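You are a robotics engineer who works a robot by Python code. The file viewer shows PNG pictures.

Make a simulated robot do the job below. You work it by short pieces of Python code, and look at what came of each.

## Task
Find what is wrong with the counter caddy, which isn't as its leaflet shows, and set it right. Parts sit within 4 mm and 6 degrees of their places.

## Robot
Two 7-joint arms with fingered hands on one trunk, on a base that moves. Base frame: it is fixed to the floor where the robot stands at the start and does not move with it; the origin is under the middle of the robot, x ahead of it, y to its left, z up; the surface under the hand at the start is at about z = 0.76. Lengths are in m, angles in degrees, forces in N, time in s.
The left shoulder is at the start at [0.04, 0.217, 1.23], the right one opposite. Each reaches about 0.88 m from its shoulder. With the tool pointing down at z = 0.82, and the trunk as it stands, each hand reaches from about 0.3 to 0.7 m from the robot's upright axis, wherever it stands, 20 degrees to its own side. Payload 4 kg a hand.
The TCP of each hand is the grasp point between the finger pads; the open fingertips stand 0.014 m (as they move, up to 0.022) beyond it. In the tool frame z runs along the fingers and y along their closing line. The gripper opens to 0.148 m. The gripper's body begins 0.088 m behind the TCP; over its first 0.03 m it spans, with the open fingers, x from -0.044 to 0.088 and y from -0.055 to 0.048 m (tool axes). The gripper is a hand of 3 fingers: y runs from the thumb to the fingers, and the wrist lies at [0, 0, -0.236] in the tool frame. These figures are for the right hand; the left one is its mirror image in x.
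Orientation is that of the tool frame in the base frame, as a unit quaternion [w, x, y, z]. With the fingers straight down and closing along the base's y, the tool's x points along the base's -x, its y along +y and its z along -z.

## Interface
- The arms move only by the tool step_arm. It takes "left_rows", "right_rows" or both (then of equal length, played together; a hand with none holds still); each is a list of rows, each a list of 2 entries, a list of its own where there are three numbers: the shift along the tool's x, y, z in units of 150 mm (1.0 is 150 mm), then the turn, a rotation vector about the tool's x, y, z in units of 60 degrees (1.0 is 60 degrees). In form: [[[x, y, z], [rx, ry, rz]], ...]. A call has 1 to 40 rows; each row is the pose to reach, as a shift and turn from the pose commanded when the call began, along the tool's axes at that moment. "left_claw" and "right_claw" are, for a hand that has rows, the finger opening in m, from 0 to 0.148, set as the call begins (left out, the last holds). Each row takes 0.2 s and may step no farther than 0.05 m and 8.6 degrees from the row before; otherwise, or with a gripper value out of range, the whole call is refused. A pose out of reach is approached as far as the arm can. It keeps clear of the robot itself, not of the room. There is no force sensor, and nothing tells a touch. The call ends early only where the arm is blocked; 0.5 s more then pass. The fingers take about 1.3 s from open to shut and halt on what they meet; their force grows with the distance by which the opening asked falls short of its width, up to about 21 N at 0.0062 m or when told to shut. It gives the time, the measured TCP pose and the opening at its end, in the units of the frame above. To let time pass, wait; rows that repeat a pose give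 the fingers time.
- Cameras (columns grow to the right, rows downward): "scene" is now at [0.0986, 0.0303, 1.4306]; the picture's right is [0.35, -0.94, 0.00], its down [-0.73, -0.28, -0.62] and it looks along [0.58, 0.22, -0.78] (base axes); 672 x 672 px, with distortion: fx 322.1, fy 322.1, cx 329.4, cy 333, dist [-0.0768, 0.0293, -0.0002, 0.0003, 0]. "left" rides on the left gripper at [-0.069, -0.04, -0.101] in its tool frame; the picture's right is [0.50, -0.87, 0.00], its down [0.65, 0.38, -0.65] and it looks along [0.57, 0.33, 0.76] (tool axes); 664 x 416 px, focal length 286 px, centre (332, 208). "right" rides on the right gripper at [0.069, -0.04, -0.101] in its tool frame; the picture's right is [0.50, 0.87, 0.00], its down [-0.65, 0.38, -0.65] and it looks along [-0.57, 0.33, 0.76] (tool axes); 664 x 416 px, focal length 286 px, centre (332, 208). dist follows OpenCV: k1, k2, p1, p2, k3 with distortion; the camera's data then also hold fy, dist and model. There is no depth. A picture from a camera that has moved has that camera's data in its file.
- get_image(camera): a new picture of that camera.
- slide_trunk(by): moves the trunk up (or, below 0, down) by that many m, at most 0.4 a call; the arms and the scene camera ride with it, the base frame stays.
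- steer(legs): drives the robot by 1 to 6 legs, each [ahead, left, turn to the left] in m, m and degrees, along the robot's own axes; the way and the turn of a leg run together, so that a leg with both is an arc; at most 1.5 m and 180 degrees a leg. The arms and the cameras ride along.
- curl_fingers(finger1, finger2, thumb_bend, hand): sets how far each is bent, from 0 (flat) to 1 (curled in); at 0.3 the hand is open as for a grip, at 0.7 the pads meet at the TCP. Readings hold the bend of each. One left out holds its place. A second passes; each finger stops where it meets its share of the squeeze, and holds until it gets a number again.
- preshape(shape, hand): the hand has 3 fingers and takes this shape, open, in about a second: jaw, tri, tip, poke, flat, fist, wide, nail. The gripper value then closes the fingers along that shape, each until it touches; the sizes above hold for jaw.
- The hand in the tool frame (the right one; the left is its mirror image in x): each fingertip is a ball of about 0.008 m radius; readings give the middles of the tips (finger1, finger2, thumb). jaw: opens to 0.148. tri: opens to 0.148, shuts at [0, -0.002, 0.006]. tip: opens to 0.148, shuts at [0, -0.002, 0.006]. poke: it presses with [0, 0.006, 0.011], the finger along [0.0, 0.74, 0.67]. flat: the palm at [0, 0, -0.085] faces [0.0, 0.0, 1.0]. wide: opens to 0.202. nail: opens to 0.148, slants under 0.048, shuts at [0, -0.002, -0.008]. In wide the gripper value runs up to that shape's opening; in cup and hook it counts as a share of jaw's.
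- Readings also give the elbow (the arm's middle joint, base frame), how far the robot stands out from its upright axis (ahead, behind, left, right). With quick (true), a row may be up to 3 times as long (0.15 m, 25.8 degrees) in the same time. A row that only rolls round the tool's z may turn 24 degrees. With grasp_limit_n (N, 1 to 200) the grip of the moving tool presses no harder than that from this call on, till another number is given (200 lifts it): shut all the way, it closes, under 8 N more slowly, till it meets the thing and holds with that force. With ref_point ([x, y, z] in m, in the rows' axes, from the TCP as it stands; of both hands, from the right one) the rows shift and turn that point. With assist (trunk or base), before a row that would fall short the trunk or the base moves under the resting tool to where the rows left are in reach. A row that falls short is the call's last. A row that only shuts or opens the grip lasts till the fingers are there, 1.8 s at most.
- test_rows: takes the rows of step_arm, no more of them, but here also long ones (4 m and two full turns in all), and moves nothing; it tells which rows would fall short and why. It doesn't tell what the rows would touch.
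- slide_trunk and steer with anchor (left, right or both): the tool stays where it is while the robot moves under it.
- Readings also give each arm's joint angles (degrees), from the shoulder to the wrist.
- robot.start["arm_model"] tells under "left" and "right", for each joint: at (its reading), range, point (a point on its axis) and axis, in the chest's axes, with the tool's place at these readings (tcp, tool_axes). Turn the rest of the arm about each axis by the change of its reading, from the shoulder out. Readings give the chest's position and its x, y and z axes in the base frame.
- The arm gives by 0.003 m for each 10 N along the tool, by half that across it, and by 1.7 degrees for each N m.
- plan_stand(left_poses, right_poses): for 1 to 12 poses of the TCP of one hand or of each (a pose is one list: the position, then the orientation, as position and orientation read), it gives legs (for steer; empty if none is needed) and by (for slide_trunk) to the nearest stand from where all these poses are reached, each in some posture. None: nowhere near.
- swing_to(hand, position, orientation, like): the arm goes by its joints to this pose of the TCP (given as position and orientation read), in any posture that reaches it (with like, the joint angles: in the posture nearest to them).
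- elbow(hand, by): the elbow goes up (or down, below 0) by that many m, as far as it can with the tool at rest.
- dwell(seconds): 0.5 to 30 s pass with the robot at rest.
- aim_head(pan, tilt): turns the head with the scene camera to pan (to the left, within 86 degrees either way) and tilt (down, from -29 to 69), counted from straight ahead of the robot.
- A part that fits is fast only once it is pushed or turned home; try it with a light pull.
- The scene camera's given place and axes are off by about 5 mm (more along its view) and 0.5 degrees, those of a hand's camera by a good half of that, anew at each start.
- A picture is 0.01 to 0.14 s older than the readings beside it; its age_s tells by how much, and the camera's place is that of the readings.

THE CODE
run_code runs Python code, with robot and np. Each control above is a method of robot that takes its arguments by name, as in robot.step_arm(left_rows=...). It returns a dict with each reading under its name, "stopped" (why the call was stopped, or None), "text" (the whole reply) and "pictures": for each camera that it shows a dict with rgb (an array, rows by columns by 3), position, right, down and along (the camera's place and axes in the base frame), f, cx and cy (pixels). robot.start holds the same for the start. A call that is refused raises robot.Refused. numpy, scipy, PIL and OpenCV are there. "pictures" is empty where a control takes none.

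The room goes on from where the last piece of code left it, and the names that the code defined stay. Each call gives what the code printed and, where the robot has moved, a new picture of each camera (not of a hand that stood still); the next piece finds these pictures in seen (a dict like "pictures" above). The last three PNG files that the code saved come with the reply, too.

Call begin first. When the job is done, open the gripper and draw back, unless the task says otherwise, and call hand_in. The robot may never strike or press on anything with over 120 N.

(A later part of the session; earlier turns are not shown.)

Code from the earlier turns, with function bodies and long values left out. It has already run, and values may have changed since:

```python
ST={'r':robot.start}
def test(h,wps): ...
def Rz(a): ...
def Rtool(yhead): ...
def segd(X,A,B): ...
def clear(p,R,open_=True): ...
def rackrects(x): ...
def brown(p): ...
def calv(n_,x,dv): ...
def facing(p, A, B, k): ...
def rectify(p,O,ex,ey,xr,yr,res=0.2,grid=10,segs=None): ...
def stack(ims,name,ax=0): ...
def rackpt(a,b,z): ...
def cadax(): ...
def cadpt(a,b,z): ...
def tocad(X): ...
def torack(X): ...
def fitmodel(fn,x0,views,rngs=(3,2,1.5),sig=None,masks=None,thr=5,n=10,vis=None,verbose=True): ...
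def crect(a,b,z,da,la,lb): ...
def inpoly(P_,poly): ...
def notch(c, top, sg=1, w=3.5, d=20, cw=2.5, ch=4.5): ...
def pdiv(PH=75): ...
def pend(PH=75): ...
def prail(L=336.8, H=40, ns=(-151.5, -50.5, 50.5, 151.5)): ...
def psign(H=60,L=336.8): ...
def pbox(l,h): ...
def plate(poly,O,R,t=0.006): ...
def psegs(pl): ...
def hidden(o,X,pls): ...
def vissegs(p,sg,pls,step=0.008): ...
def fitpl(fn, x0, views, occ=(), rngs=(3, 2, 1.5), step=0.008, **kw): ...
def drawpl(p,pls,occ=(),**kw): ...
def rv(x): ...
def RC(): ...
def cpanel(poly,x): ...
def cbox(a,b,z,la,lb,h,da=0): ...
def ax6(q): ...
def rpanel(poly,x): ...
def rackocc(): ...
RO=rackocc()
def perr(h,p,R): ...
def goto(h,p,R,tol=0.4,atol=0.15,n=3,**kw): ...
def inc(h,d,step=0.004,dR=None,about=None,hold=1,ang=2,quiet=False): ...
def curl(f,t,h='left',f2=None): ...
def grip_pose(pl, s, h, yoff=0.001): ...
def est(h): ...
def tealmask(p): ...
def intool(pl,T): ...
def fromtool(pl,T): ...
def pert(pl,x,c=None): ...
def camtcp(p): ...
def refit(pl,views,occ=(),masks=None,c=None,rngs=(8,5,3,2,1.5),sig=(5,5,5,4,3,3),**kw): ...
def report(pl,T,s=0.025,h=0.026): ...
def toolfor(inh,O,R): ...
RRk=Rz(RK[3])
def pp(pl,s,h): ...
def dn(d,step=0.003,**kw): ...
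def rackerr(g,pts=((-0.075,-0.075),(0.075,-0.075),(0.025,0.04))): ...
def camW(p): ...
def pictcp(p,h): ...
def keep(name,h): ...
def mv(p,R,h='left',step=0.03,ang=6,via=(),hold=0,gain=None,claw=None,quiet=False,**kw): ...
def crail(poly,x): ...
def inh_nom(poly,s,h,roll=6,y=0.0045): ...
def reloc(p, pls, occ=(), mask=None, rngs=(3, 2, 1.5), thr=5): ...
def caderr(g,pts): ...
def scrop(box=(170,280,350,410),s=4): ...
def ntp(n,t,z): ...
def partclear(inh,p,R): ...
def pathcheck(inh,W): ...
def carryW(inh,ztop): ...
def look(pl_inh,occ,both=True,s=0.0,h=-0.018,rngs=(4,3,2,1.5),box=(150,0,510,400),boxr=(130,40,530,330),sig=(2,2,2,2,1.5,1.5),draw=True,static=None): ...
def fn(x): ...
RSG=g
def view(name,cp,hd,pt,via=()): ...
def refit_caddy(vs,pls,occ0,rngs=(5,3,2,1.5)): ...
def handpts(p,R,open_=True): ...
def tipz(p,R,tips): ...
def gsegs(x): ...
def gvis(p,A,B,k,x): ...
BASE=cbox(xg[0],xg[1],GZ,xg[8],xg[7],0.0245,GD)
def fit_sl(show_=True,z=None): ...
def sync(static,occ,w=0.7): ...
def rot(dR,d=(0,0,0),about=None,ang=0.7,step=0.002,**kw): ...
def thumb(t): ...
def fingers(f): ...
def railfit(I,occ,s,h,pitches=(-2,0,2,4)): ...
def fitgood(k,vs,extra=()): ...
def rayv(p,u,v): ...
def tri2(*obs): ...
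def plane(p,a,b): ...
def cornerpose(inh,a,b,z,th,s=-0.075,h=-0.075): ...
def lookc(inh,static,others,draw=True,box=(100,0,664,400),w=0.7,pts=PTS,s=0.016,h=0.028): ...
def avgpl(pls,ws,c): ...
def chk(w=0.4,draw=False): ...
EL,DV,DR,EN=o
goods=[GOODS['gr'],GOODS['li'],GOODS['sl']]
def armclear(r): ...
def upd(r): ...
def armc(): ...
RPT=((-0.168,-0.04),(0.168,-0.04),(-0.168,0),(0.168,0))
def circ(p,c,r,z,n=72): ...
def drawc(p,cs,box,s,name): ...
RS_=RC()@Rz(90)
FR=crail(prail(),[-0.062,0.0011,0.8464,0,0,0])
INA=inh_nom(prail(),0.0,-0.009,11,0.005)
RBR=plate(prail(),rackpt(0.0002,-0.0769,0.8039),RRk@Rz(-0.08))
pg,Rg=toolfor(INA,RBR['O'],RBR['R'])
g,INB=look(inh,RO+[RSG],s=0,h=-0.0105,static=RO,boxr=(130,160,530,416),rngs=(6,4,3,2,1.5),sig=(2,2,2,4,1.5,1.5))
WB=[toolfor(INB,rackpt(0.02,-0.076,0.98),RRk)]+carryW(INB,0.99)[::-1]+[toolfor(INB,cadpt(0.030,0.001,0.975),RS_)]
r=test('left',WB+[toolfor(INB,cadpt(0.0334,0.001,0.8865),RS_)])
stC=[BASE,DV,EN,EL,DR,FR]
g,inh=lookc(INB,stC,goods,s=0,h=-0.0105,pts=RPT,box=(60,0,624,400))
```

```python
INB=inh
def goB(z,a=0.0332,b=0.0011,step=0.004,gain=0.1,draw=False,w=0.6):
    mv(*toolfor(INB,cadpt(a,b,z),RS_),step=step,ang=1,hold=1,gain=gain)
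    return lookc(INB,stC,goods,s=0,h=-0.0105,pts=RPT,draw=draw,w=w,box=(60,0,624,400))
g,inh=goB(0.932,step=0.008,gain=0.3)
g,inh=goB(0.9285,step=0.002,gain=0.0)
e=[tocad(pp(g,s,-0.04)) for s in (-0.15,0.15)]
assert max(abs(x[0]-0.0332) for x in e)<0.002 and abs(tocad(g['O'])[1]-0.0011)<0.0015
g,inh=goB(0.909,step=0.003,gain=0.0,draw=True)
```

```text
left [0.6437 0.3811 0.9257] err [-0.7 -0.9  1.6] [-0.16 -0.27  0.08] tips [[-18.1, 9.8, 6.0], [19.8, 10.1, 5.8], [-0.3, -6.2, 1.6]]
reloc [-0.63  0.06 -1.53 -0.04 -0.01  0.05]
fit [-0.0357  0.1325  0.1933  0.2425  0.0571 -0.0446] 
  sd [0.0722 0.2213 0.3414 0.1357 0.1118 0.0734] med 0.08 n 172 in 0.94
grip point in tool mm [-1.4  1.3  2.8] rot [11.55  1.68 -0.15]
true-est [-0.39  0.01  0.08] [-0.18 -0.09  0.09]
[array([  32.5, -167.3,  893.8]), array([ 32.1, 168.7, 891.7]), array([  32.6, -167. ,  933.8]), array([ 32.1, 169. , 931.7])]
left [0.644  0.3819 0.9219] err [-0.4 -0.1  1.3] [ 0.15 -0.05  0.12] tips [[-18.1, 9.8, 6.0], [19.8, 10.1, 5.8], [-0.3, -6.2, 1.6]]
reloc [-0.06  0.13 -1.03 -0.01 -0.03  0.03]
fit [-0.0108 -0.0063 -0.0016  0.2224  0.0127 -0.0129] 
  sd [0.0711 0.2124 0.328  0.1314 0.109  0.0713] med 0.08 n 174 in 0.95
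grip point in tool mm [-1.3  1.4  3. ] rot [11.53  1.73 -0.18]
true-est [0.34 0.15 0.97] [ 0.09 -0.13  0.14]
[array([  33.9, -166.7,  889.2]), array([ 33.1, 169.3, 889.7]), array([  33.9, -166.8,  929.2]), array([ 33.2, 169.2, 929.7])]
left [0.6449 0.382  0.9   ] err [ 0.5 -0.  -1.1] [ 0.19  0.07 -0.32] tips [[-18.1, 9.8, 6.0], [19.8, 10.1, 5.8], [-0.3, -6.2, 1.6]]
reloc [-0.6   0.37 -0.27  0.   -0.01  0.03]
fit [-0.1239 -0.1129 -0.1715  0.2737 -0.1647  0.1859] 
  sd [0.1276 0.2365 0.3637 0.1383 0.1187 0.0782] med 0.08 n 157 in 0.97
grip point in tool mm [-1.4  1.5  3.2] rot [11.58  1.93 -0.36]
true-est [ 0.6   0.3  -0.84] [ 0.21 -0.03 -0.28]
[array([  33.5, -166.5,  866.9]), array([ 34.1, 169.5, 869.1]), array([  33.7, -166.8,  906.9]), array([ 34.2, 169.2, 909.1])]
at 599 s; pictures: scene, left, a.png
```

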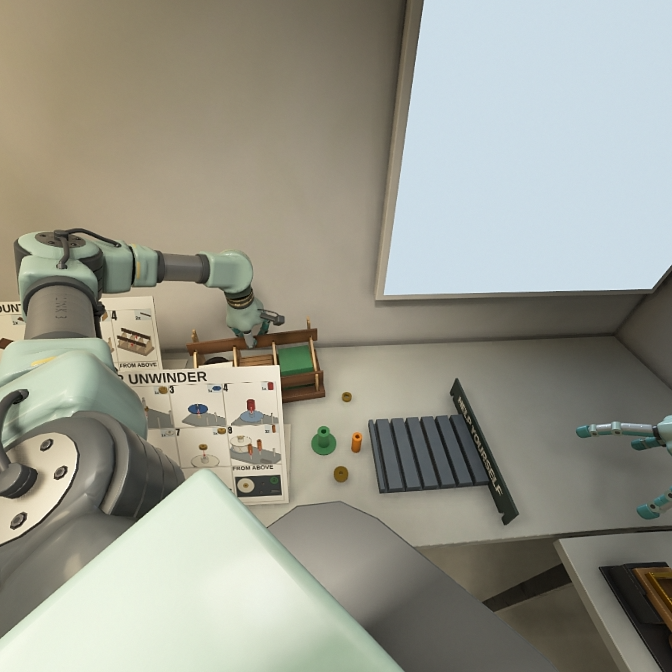

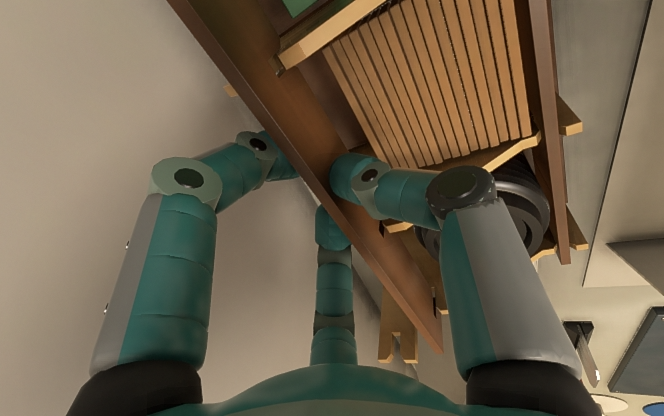

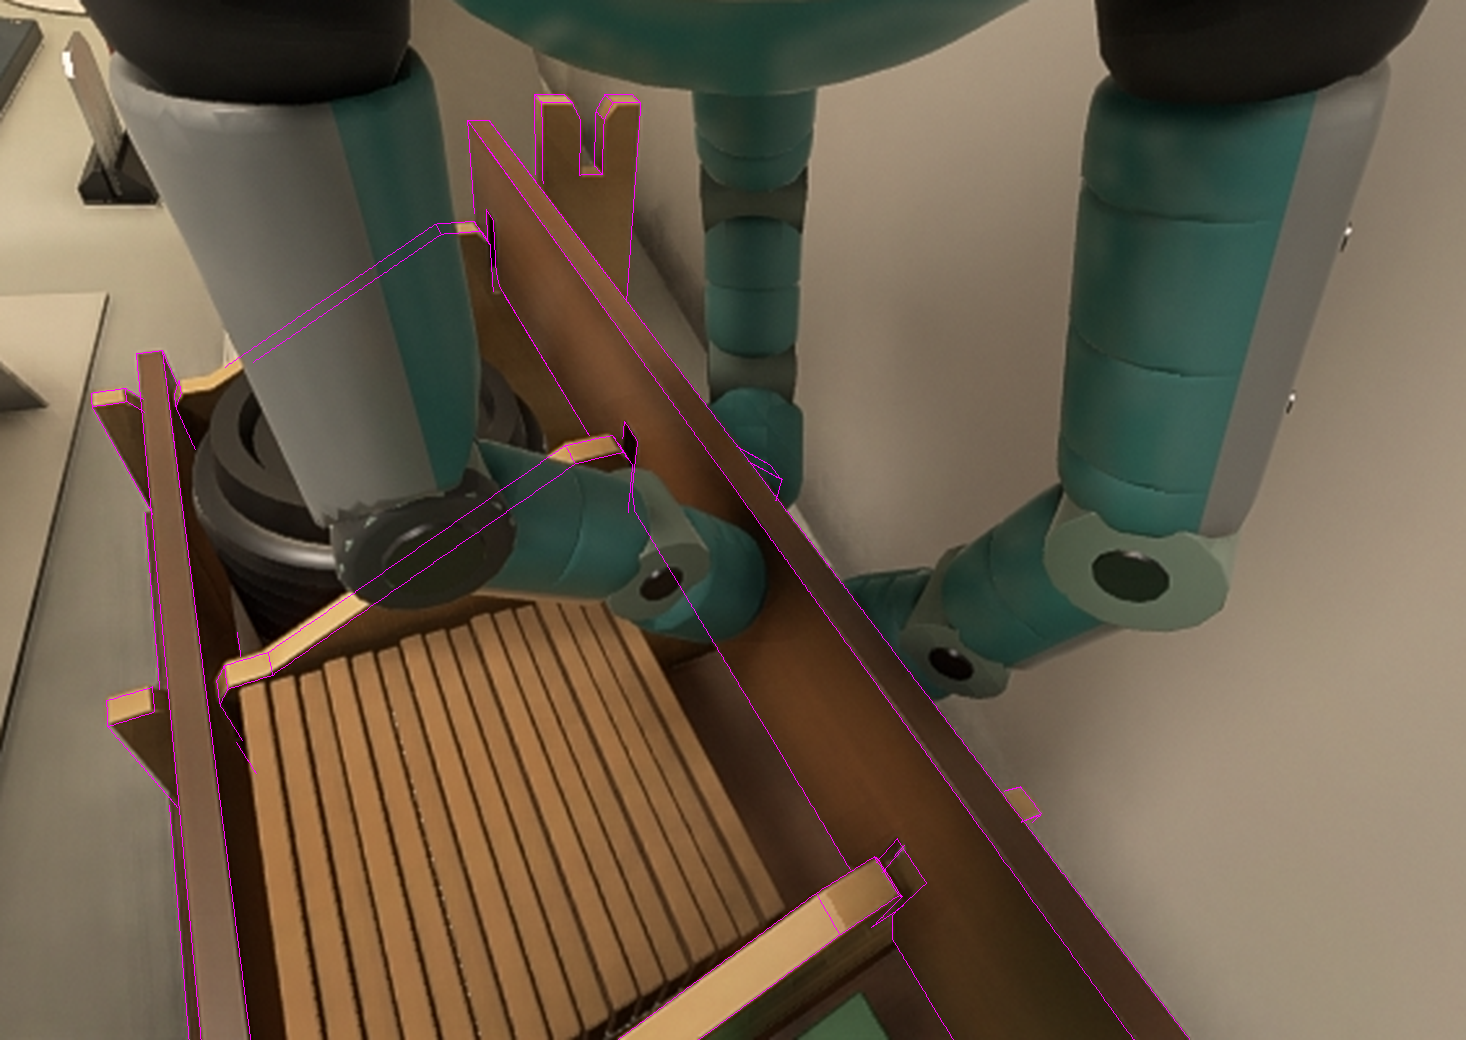

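```python
g,inh=goB(0.900,step=0.0015,gain=0.0,w=0.4)
t=inh['O']+inh['R']@[0,0,-0.0105]
if t[2]>0.0015:
    g,inh=goB(0.891,step=0.002,gain=0.0,draw=True,w=0.4)
else:
    drawpl(ST['A'],[g]+stC,[g]+stC+goods,box=(60,0,624,400),s=2.6,name='a.png')
```

```text
left [0.6443 0.3809 0.8918] err [-0.2 -1.1 -0.3] [-0.25  0.08  0.04] tips [[-18.1, 9.8, 6.0], [19.8, 10.1, 5.8], [-0.3, -6.2, 1.6]]
reloc [-0.21  1.11 -0.89  0.   -0.    0.06]
fit [-0.076  -0.064  -0.1315  0.3387 -0.0822  0.0573] 
  sd [0.2194 0.24   0.3704 0.1394 0.1273 0.0839] med 0.07 n 146 in 0.99
grip point in tool mm [-1.4  1.5  3.2] rot [11.65  1.83 -0.24]
true-est [ 0.3   0.42 -0.83] [-0.19  0.18  0.11]
[array([  33.8, -166.6,  859.3]), array([ 32.8, 169.4, 858.7]), array([  34.1, -166.5,  899.3]), array([ 33.2, 169.5, 898.7])]
left [0.6439 0.3816 0.885 ] err [-0.6 -0.4  1.8] [-0.25  0.14  0.  ] tips [[-18.1, 9.8, 6.0], [19.8, 10.1, 5.8], [-0.3, -6.2, 1.6]]
reloc [ 0.77 -0.29 -1.01  0.01 -0.02  0.03]
fit [-0.1688  0.0774  0.0925  0.5903 -0.0539  0.2541] 
  sd [0.1284 0.2516 0.3834 0.1436 0.1376 0.0938] med 0.07 n 139 in 0.97
grip point in tool mm [-1.5  1.4  2.9] rot [11.9   1.82 -0.44]
true-est [0.34 0.48 0.43] [-0.17  0.22  0.04]
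[array([  33.9, -166.6,  851.8]), array([ 32.2, 169.4, 851.2]), array([  34.4, -166.6,  891.8]), array([ 32.7, 169.4, 891.2])]
at 603 s; pictures: scene, left, a.png
```

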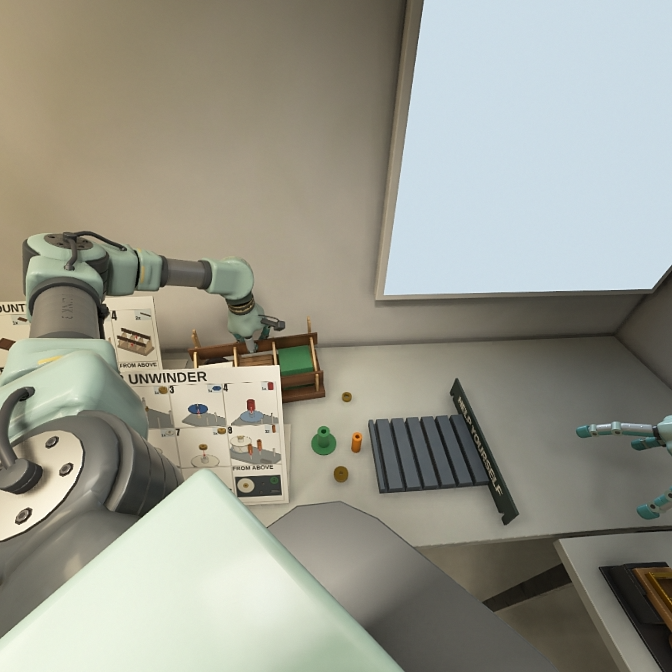

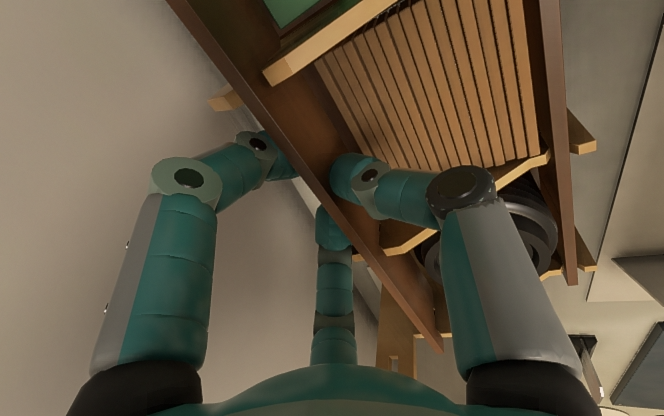

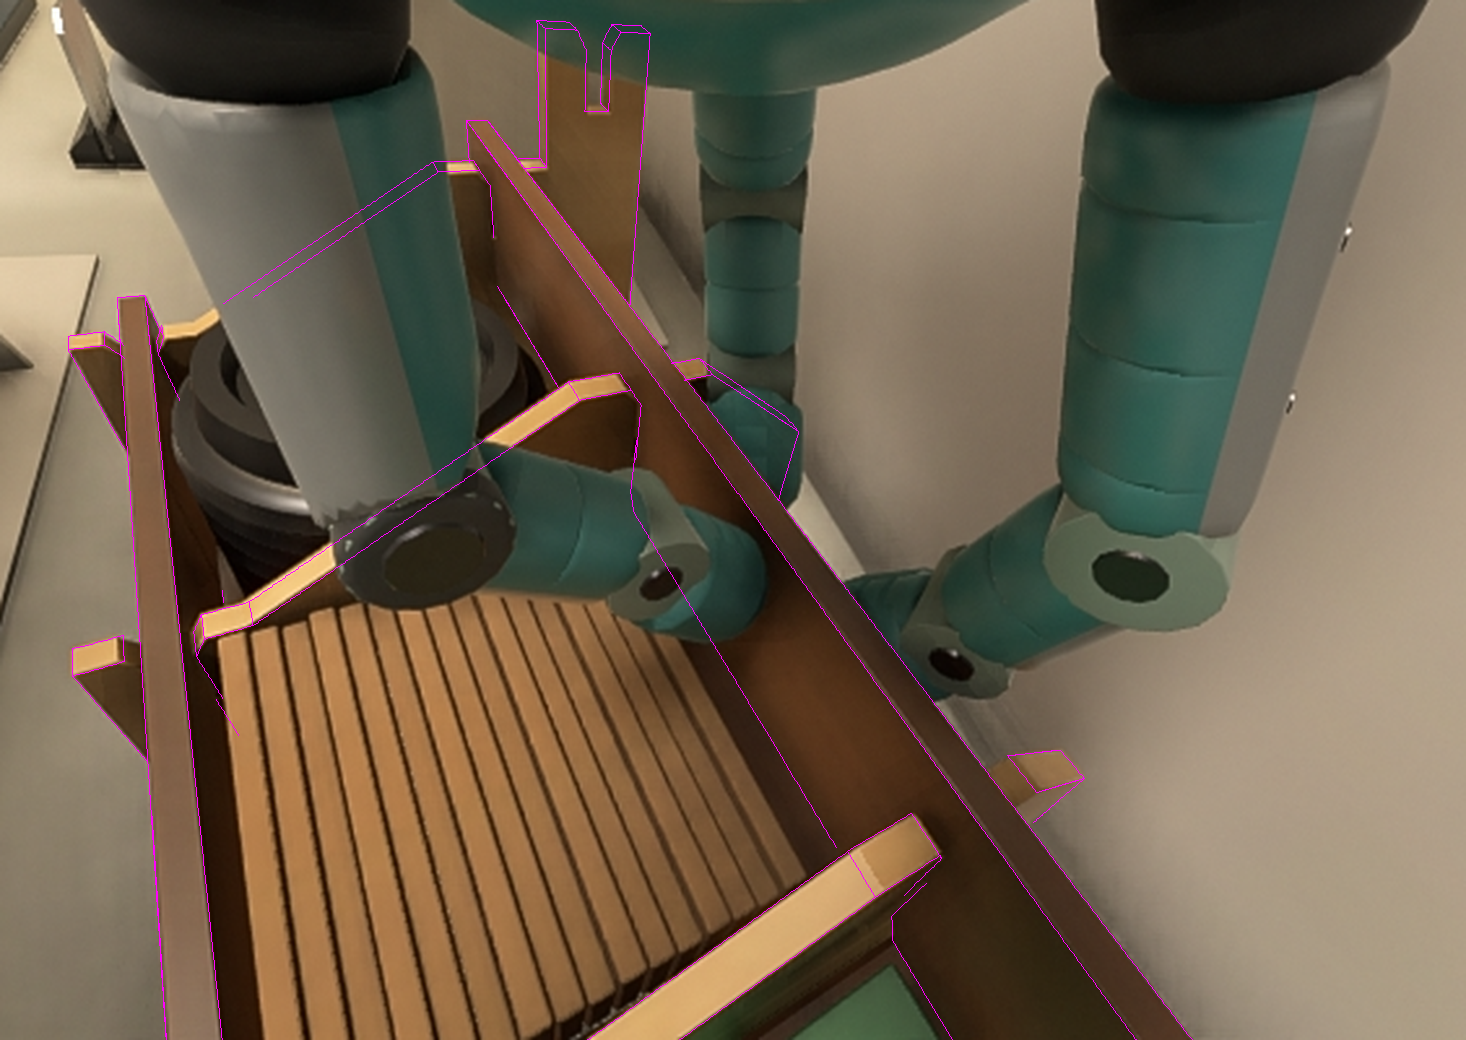

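```python
g,inh=goB(0.8862,step=0.0015,gain=0.0,w=0.2)
curl(0.59,0.675)
dn([0,0,0.03],step=0.005,gain=0.3)
BR=crail(prail(),[0.0332,0.0011,0.8865,0,0,0])
A=sync(stC,goods+[BR])
g=refit(BR,[A],stC+goods,[tealmask(A)],rngs=(3,2,1.5),sig=(1,1,3,1,1,1)); caderr(g,RPT)
drawpl(A,[BR]+stC,[BR]+stC+goods,box=(60,0,624,400),s=2.6,name='a.png')
```

```text
left [0.6443 0.3806 0.8788] err [-0.2 -1.4  0.5] [-0.12  0.13 -0.02] tips [[-18.1, 9.8, 6.0], [19.8, 10.1, 5.8], [-0.3, -6.2, 1.6]]
reloc [ 0.23  0.59 -1.11  0.   -0.03  0.05]
fit [-0.1883 -0.3615 -0.3932  0.0163 -0.2786  0.3536] 
  sd [0.1004 0.268  0.4137 0.1854 0.1526 0.1053] med 0.07 n 129 in 0.99
grip point in tool mm [-1.5  1.7  3.5] rot [11.32  2.06 -0.51]
true-est [0.04 0.5  0.03] [-0.06  0.14  0.03]
[array([  34.6, -166.4,  845.2]), array([ 32.4, 169.5, 846.5]), array([  34.7, -166.6,  885.2]), array([ 32.5, 169.4, 886.5])]
curl [0.59, 0.59, 0.67] [[-24.1, 14.3, 5.6], [24.6, 14.6, 5.4], [-0.1, -13.7, 5.6]] 0.0227 [0.6443 0.3789 0.8782]
left [0.6439 0.3805 0.9082] err [-0.5 -1.5 -0.1] [-0.24  0.06 -0.05] tips [[-24.1, 14.3, 5.6], [24.6, 14.6, 5.4], [-0.1, -13.7, 5.6]]
reloc [-0.16  0.05  0.75  0.04  0.01  0.06]
true-est [-0.05 -0.17  0.65] [-0.07  0.08  0.04]
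fit [ 0.3518  0.1928 -1.0361 -0.4234 -0.2473  0.2029] 
  sd [0.339  0.3496 0.6907 0.1805 0.2558 0.1284] med 0.05 n 111 in 0.99
[array([  33.9, -166.4,  844.7]), array([ 32.7, 169.6, 846.2]), array([  33.6, -166.5,  884.7]), array([ 32.4, 169.4, 886.2])]
at 607 s; pictures: scene, left, a.png
```

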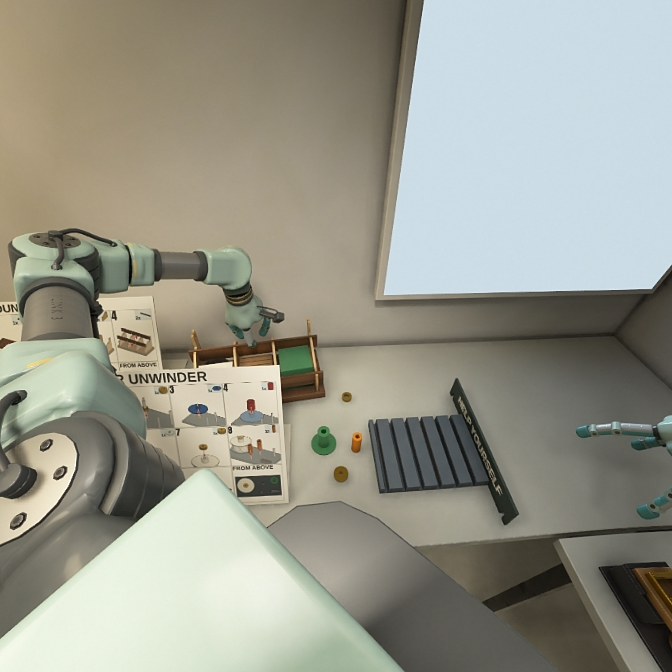

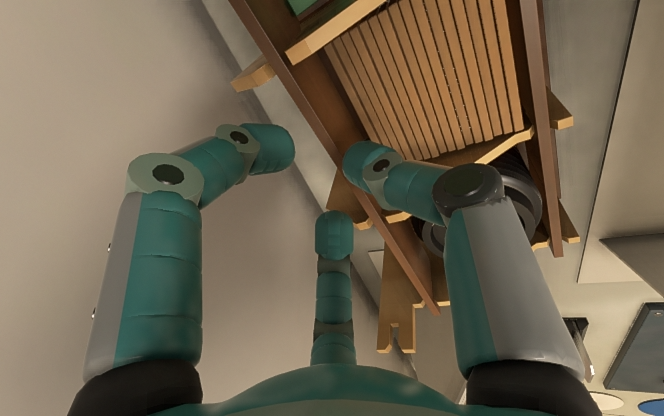

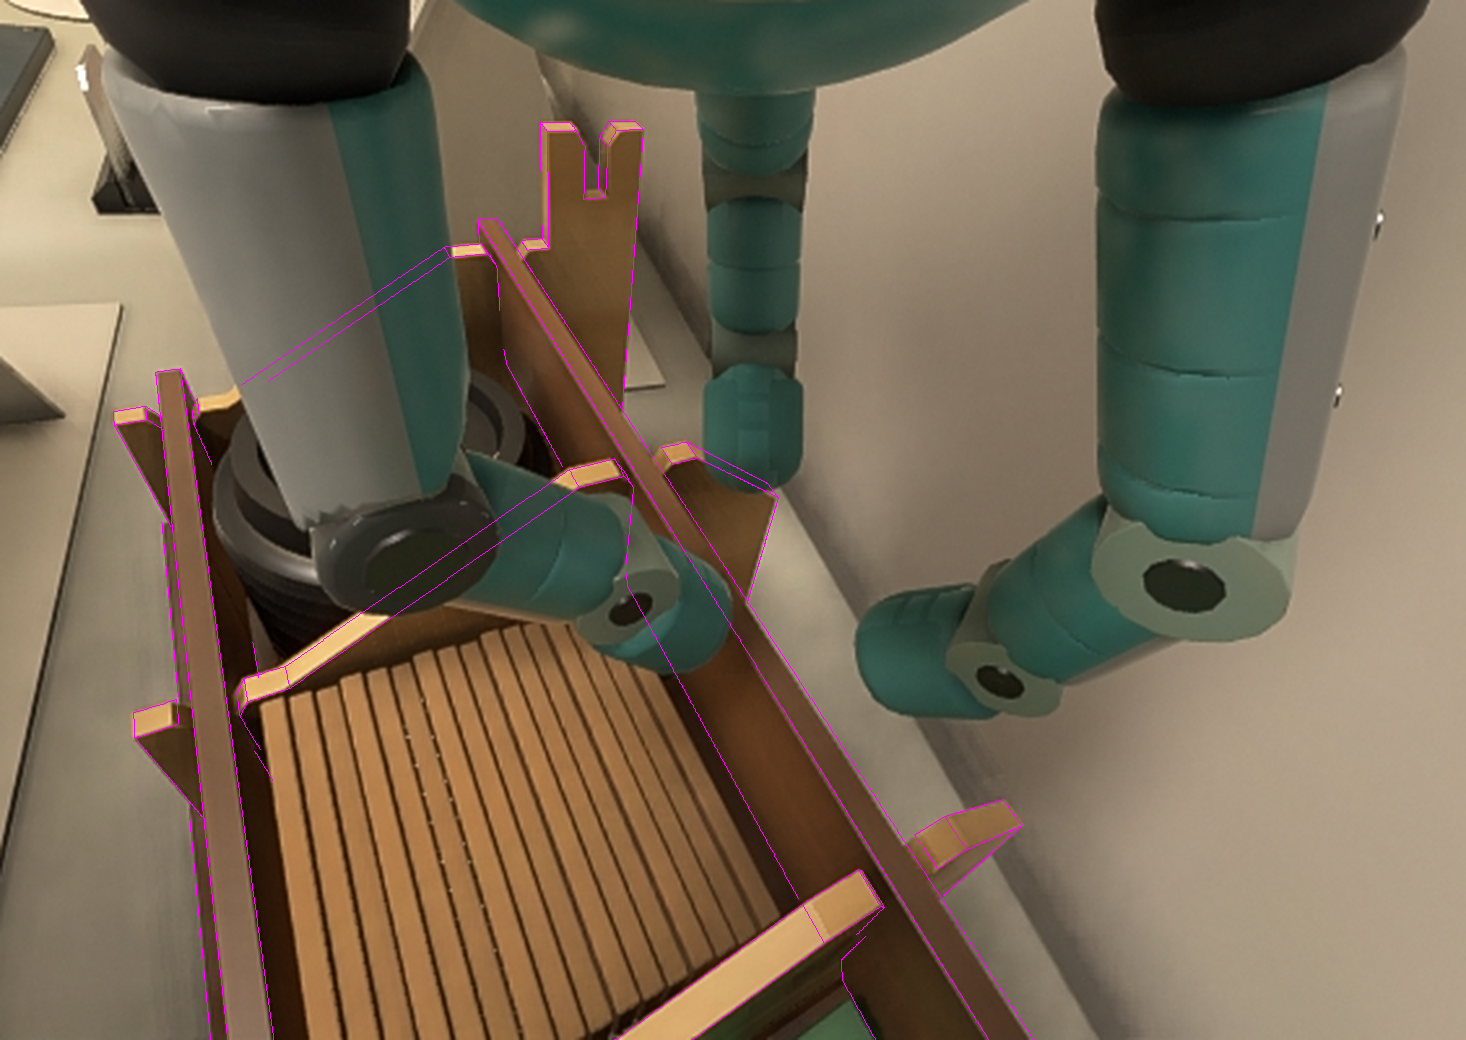

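```python
dn([0,0,0.03],step=0.01,gain=0.3)
INA=inh_nom(RSG['poly'],0.0,-0.018,10,0.002)
pg,Rg=toolfor(INA,RSG['O'],RSG['R'])
wa=(cadpt(0.0,0,1.0),Rtool(25.9)); w0=(ntp(0.66,0.08,1.02),Rtool(5)); w1=(ntp(0.60,-0.12,0.99),Rtool(-40)); w2=(pg+[0,0,0.08],Rg)
pathcheck(None,[wa,w0,w1,w2])
mv(*w1,via=[wa,w0],step=0.03,ang=6); armc()
curl(0.55,0.655)
mv(*w2,step=0.025,ang=5); armc()
if ST['last']['left_elbow'][2]<1.2: upd(robot.elbow(hand='left',by=0.04)); armc()
A=sync(RO,[RSG])
g,inh=look(intool(RSG,est('left')),RO,s=0,h=-0.018,static=RO,boxr=(130,160,530,416)); rackerr(g,RPT); print(np.round(RSG['poly']*1000,1).tolist())
```

```text
left [0.644  0.3803 0.9385] err [-0.3 -1.2 -0.3] [-0.02  0.01 -0.04] tips [[-24.1, 14.3, 5.6], [24.6, 14.6, 5.4], [-0.1, -13.7, 5.6]]
part leaf/wall/zmin, hand leaf/wall [9.    9.    9.    0.115 0.082]
part leaf/wall/zmin, hand leaf/wall [9.    9.    9.    0.079 0.096]
part leaf/wall/zmin, hand leaf/wall [9.    9.    9.    0.067 0.142]
part leaf/wall/zmin, hand leaf/wall [9.    9.    9.    0.173 0.162]
left [0.6065 0.0776 0.9897] err [-0.3 -1.1 -0.3] [0.33 0.21 0.13] tips [[-24.1, 14.3, 5.6], [24.6, 14.6, 5.4], [-0.1, -13.7, 5.6]]
elbow [0.4779 0.3238 1.2817] arm axis to leaflet top 0.235 joints [100.4, 47.7, -109.3, 94.6, 123.9, -93.3, 58.3]
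curl [0.55, 0.55, 0.65] [[-31.1, 18.4, 7.1], [31.4, 18.0, 6.2], [-0.1, -17.8, 5.8]] 0.0325 [0.607  0.0769 0.9896]
left [ 0.5594 -0.2019  0.8928] err [-0.2 -2.4 -1.2] [ 0.17 -0.27 -0.06] tips [[-31.1, 18.4, 7.1], [31.4, 18.0, 6.2], [-0.1, -17.8, 5.8]]
elbow [0.4812 0.1051 1.1939] arm axis to leaflet top 0.203 joints [82.5, 13.0, -99.5, 71.0, 106.3, -79.6, 35.9]
elbow [0.4835 0.0915 1.2326] arm axis to leaflet top 0.24 joints [88.8, 11.0, -113.1, 70.9, 112.3, -67.8, 32.2]
reloc [-0.35 -1.18 -1.27 -0.04  0.02 -0.02]
true-est [-0.15 -0.99  0.16] [-0.13  0.04  0.04]
reloc [-0.35 -1.18 -1.28 -0.04  0.02 -0.02]
reloc [-0.57 -0.82 -0.59 -0.03 -0.    0.02]
fit [-1.6297 -1.7063 -0.264   0.4243 -0.0006  0.0699] 
  sd [0.1095 0.2232 0.0771 0.1809 0.046  0.0318] med 0.18 n 251 in 0.88
grip point in tool mm [ -1.2 -13.5  83.8] rot [10.44 -0.28 -0.12]
[array([-167.4, -115.5,  786.4]), array([ 168.6, -113.5,  786.2]), array([-167.3, -115.7,  826.4]), array([ 168.7, -113.8,  826.2])]
[[-168.4, -61.6], [-157.5, -61.6], [-155.0, -57.1], [-155.0, -41.6], [-148.0, -41.6], [-148.0, -57.1], [-145.5, -61.6], [145.5, -61.6], [148.0, -57.1], [148.0, -41.6], [155.0, -41.6], [155.0, -57.1], [157.5, -61.6], [168.4, -61.6], [168.4, 0.0], [-168.4, 0.0]]
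at 618 s; pictures: scene, left, a.png, b.png
```

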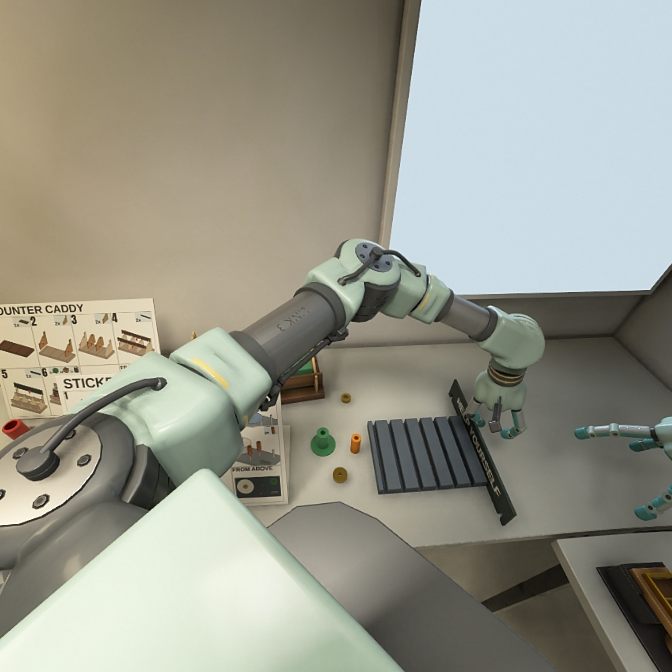

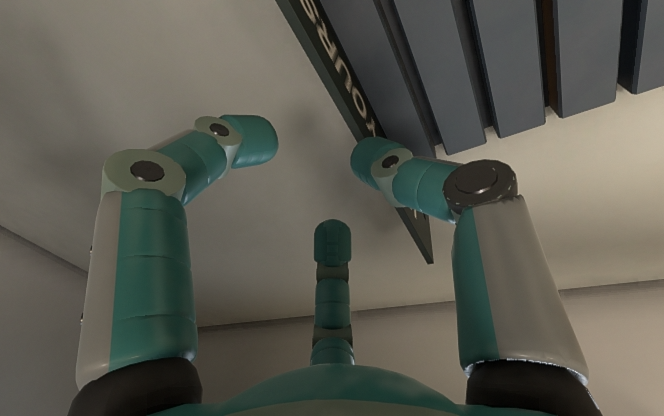

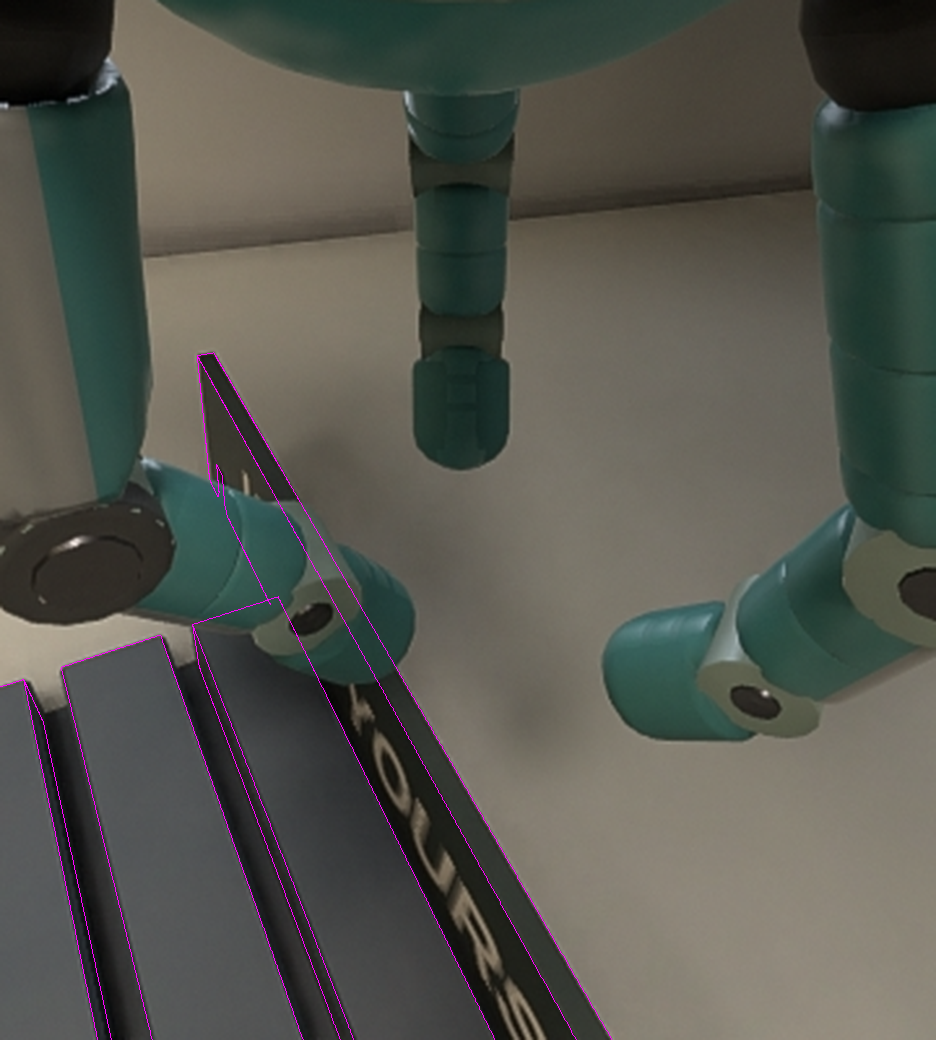

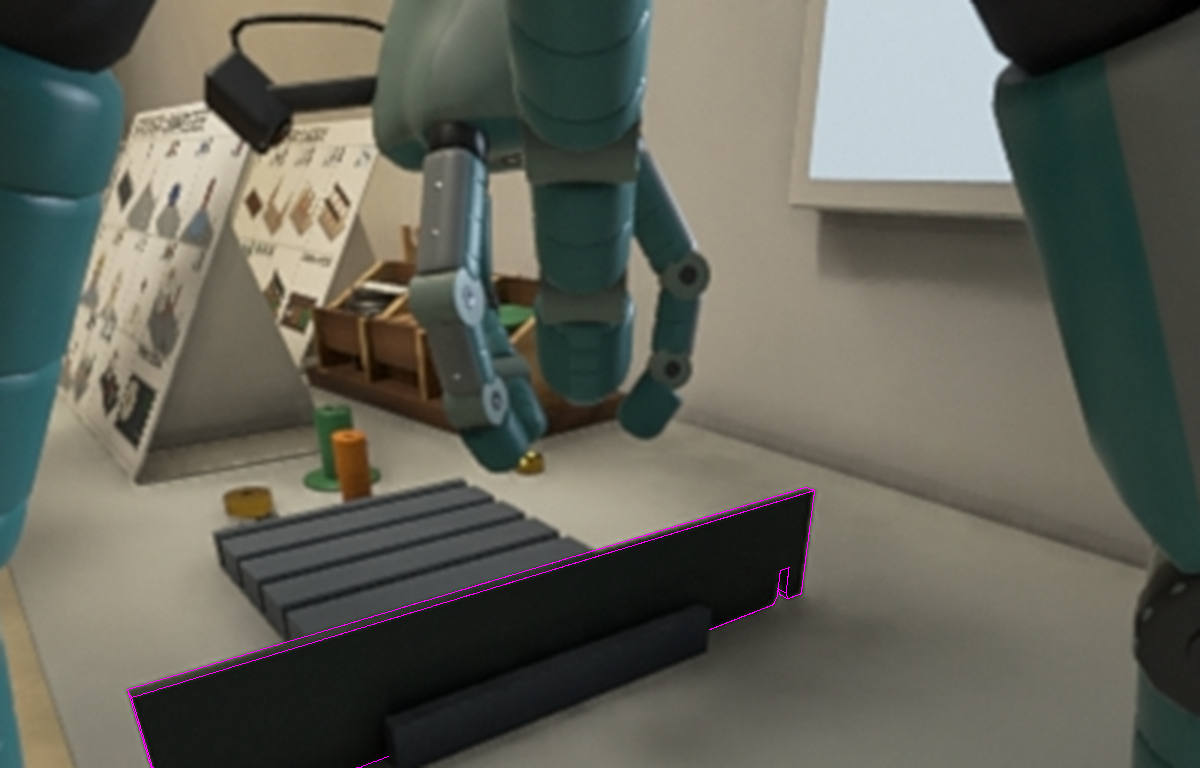

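```python
RSG=plate(RSG['poly'],rackpt(0.0007,-0.1147,0.8262),RRk@Rz(0.32))
pg,Rg=toolfor(INA,RSG['O'],RSG['R'])
mv(pg+[0,0,0.03],Rg,step=0.01,hold=1)
A=sync(RO,[RSG])
mv(pg,Rg,step=0.005,hold=1,gain=0.2); armc()
g,inh=look(intool(RSG,est('left')),RO,s=0,h=-0.018,static=RO,draw=False); rackerr(g,RPT)
t=inh['O']+inh['R']@[0,0,-0.018]
assert abs(t[0])<0.003 and abs(t[1]-0.002)<0.0025 and abs(t[2]-0.006)<0.002,t
p,R=est('left'); dn(R[:,1]*(t[1]-0.0035)+R[:,0]*t[0],step=0.002,gain=0)
curl(0.60,0.70)
curl(0.645,0.75)
dn([0,0,0.028],step=0.004,gain=0.3)
g,inh=look(inh_nom(RSG['poly'],0.0,-0.018,9,0.0035),RO,s=0,h=-0.018,static=RO,draw=False,rngs=(6,4,3,2,1.5),sig=(2,2,2,4,1.5,1.5)); rackerr(g,RPT)
dn([0,0,0.03],step=0.008,gain=0.4)
g,INS=look(inh,RO,s=0,h=-0.018,static=RO,boxr=(130,160,530,416),rngs=(6,4,3,2,1.5),sig=(2,2,2,4,1.5,1.5)); rackerr(g,RPT)
```

```text
left [ 0.5576 -0.2008  0.8432] err [-1.   0.6 -0.6] [ 0.12  0.32 -0.17] tips [[-31.1, 18.4, 7.1], [31.4, 18.0, 6.2], [-0.1, -17.8, 5.8]]
reloc [ 0.17 -0.42 -0.33 -0.   -0.    0.02]
true-est [-0.2  -0.57 -0.89] [ 0.02  0.02 -0.  ]
left [ 0.5587 -0.1996  0.8148] err [0.1 1.8 1.1] [-0.24 -0.33 -0.11] tips [[-31.1, 18.4, 7.1], [31.4, 18.0, 6.2], [-0.1, -17.8, 5.8]]
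elbow [0.4701 0.0858 1.1726] arm axis to leaflet top 0.2 joints [79.7, 9.1, -112.9, 63.5, 105.8, -62.4, 27.8]
reloc [-0.21 -1.21 -0.16 -0.    0.01  0.  ]
reloc [-0.54 -0.79 -0.64 -0.04  0.    0.02]
fit [-0.4316 -0.6993 -0.8029  0.0688  0.1906  0.0077] 
  sd [0.0793 0.0365 0.0547 0.1022 0.0282 0.0206] med 0.2 n 321 in 0.83
grip point in tool mm [-0.6  2.8  7.2] rot [10.17 -0.26 -0.06]
[array([-167.4, -115.6,  786.4]), array([ 168.6, -114.1,  786.1]), array([-167.4, -115.5,  826.4]), array([ 168.6, -114. ,  826.1])]
left [ 0.5575 -0.198   0.815 ] err [-0.3  2.6  1.2] [-0.11 -0.23 -0.16] tips [[-31.1, 18.4, 7.1], [31.4, 18.0, 6.2], [-0.1, -17.8, 5.8]]
curl [0.6, 0.6, 0.7] [[-23.1, 13.5, 5.8], [23.6, 13.1, 5.2], [-0.3, -8.4, 5.9]] 0.0168 [ 0.558  -0.1975  0.8142]
curl [0.62, 0.62, 0.73] [[-17.1, 12.7, 7.8], [17.1, 13.8, 7.9], [0.2, -1.2, 3.7]] 0.0086 [ 0.5578 -0.1979  0.814 ]
left [ 0.5573 -0.1981  0.8426] err [-0.5  2.5  0.7] [-0.2  -0.14 -0.22] tips [[-19.0, 12.4, 8.1], [17.1, 13.8, 7.9], [0.2, -1.2, 3.7]]
reloc [-0.13 -1.25  0.19 -0.04 -0.01  0.02]
reloc [-0.4  -0.42 -0.58 -0.06 -0.    0.01]
fit [-0.2745 -1.3561  0.8477  3.1264 -0.0572 -0.2984] 
  sd [0.0733 0.0323 0.0454 0.0542 0.0249 0.0182] med 0.25 n 394 in 0.84
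grip point in tool mm [-0.3  4.6  5.6] rot [12.13  0.03  0.3 ]
[array([-167.4, -113.7,  815.8]), array([ 168.6, -114.9,  816.9]), array([-167.6, -114.9,  855.8]), array([ 168.4, -116.1,  856.9])]
left [ 0.5583 -0.1983  0.8712] err [ 0.7  1.5 -0.9] [ 0.   -0.08 -0.03] tips [[-19.0, 12.4, 8.1], [17.1, 13.8, 7.9], [0.2, -1.2, 3.7]]
reloc [-0.04 -0.91 -1.25 -0.    0.01  0.  ]
reloc [-0.62 -0.75 -0.39 -0.04  0.    0.03]
fit [-0.5398  0.5463  0.8123 -0.3041  0.0031 -0.0552] 
  sd [0.081  0.0375 0.0477 0.0538 0.0263 0.0196] med 0.26 n 368 in 0.83
grip point in tool mm [-0.8  4.3  4.6] rot [11.82  0.02  0.36]
[array([-167. , -113.8,  844.1]), array([ 169. , -115. ,  845.3]), array([-167.1, -115. ,  884. ]), array([ 168.9, -116.1,  885.3])]
at 627 s; pictures: scene, left, a.png, b.png
```

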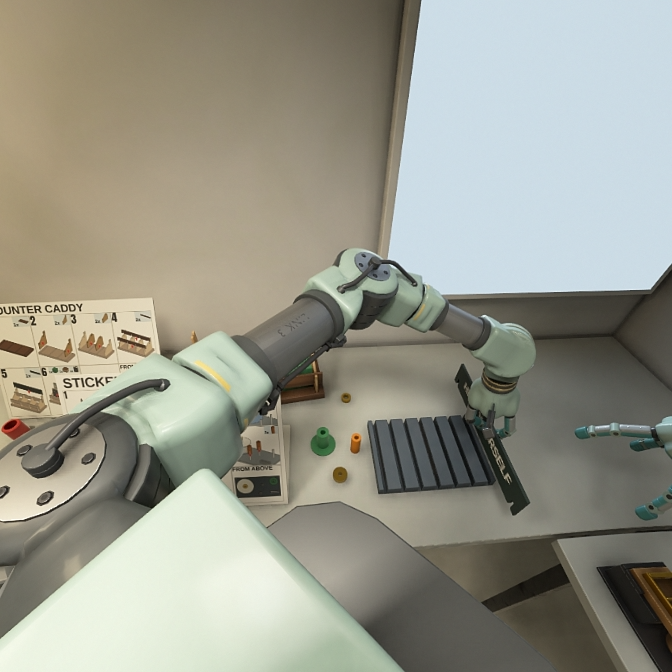

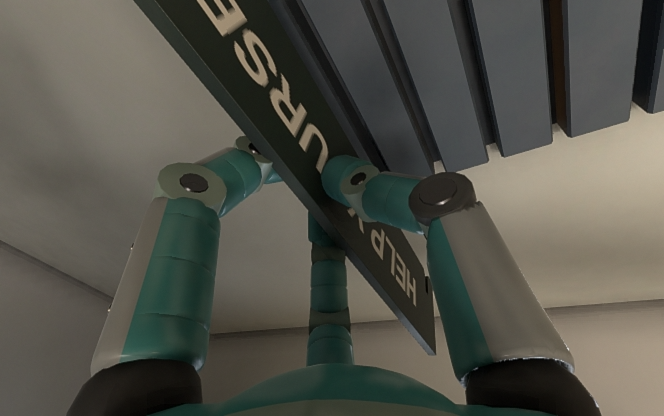

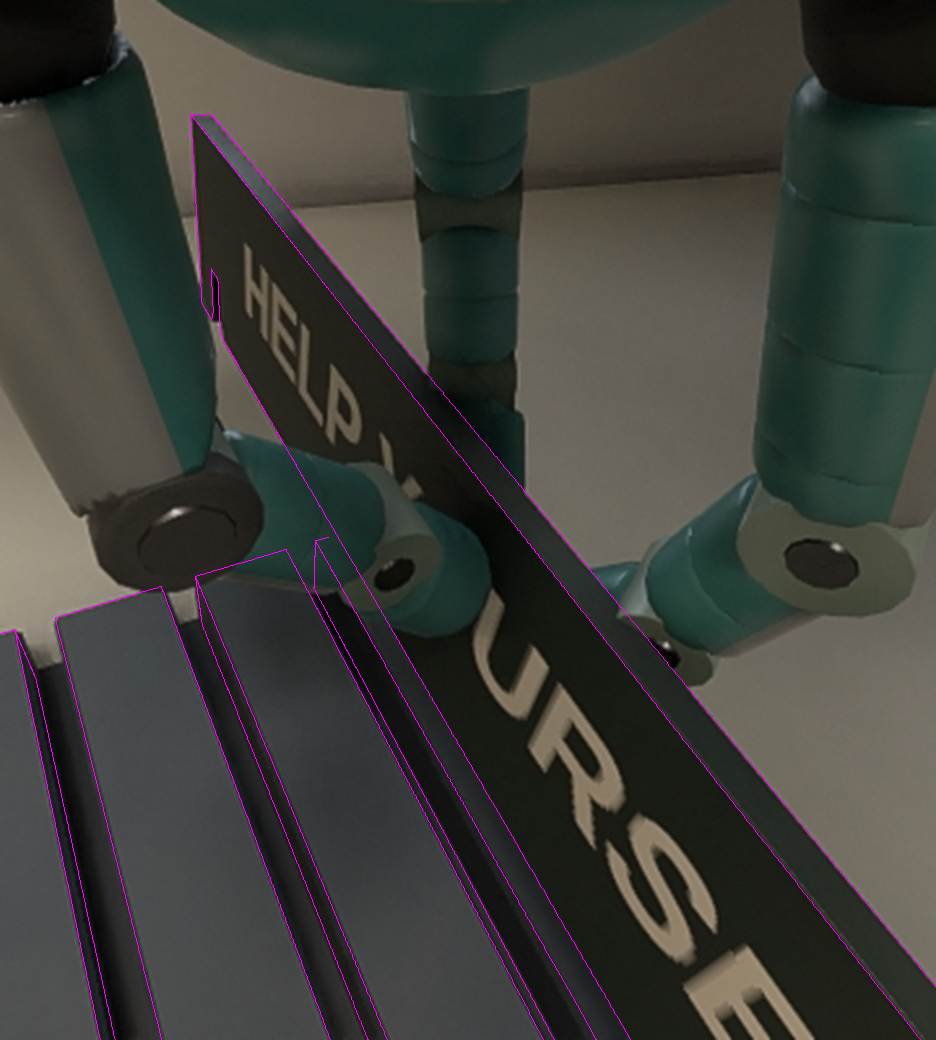

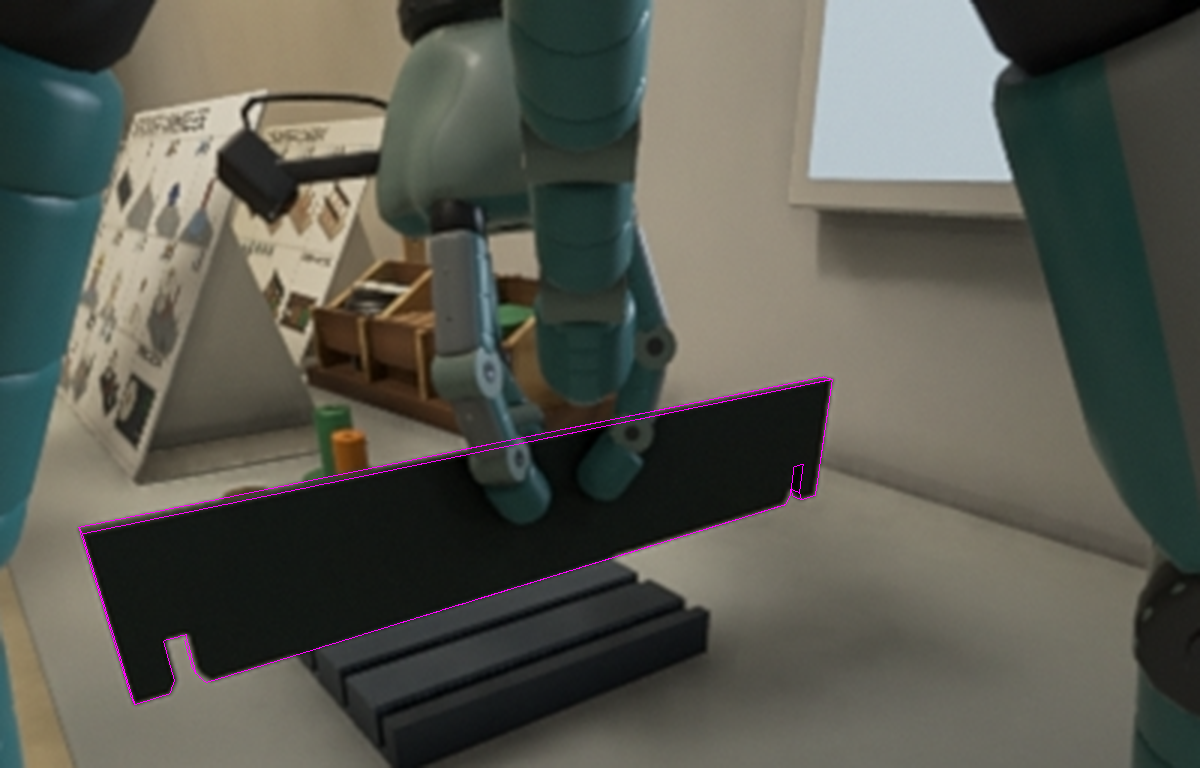

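```python
WS=[toolfor(INS,rackpt(0.02,-0.11,1.0),RRk)]+carryW(INS,1.012)[::-1]+[toolfor(INS,cadpt(0.0603,0.001,1.005),RS_)]
pathcheck(INS,WS); r=test('left',WS+[toolfor(INS,cadpt(0.0603,0.001,0.943),RS_)]); assert 'every row' in r['text']
print(clear(*toolfor(INS,cadpt(0.0603,0.001,0.943),RS_),False))
mv(*WS[1],via=WS[:1],step=0.02,ang=3)
mv(*WS[2],step=0.02,ang=3); armc()
mv(*WS[4],via=WS[3:4],step=0.02,ang=3,hold=1); armc()
BR=crail(prail(),[0.0332,0.0013,0.8863,0,0,0.15])
stC=[BASE,DV,EN,EL,DR,FR,BR]
SPT=((-0.1503,-0.0616),(0.1503,-0.0616),(-0.1503,0),(0.1503,0))
g,inh=lookc(INS,stC,goods,s=0,h=-0.018,pts=SPT,box=(60,0,624,400))
```

```text
part leaf/wall/zmin, hand leaf/wall [0.431 0.143 0.847 0.346 0.257]
part leaf/wall/zmin, hand leaf/wall [0.256 0.101 0.941 0.213 0.191]
part leaf/wall/zmin, hand leaf/wall [0.145 0.138 0.95  0.16  0.142]
part leaf/wall/zmin, hand leaf/wall [0.119 0.134 0.95  0.08  0.13 ]
part leaf/wall/zmin, hand leaf/wall [0.062 0.05  0.943 0.104 0.053]
every row is in reach
left fingertips at the last pose, as now bent (base frame): [[0.685, 0.383, 0.925], [0.669, 0.414, 0.925], [0.663, 0.392, 0.926]]
{'leaf': 0.149, 'wall': 0.053, 'zmin': 0.91}
left [ 0.5865 -0.025   0.9984] err [-1.6  3.1  0.8] [-0.17  0.05  0.13] tips [[-19.0, 12.4, 8.1], [16.4, 12.5, 7.2], [0.2, -1.2, 3.7]]
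left [0.6401 0.0898 0.9968] err [ 0.6 -1.7 -0.8] [ 0.16 -0.09 -0.21] tips [[-19.0, 12.4, 8.1], [16.4, 12.5, 7.2], [0.2, -1.2, 3.7]]
elbow [0.4742 0.3185 1.3316] arm axis to leaflet top 0.254 joints [110.6, 45.7, -125.8, 98.9, 110.8, -78.6, 109.1]
left [0.6648 0.3932 0.9898] err [-1.5  1.4 -0.9] [-0.24 -0.34  0.27] tips [[-19.0, 12.4, 8.1], [16.4, 12.5, 7.2], [0.2, -3.2, 4.1]]
elbow [0.364  0.4943 1.2687] arm axis to leaflet top 0.227 joints [108.7, 80.0, -117.7, 88.0, 108.9, -88.3, 86.7]
reloc [ 1.26 -0.24  0.93 -0.02  0.03  0.07]
fit [ 0.8601 -0.5349 -0.9849  0.4011 -0.039  -0.0412] 
  sd [1.1087 0.2553 0.3464 0.1273 0.1078 0.0811] med 0.1 n 160 in 0.96
grip point in tool mm [0.  4.6 5.7] rot [12.22  0.06  0.4 ]
true-est [ 1.1  -0.09  0.77] [-0.01  0.04  0.07]
[array([  61.8, -147. ,  943.2]), array([ 60.3, 153.6, 941.5]), array([  62.1, -146.7, 1004.8]), array([  60.5,  153.9, 1003.1])]
at 640 s; pictures: scene, left, a.png
```

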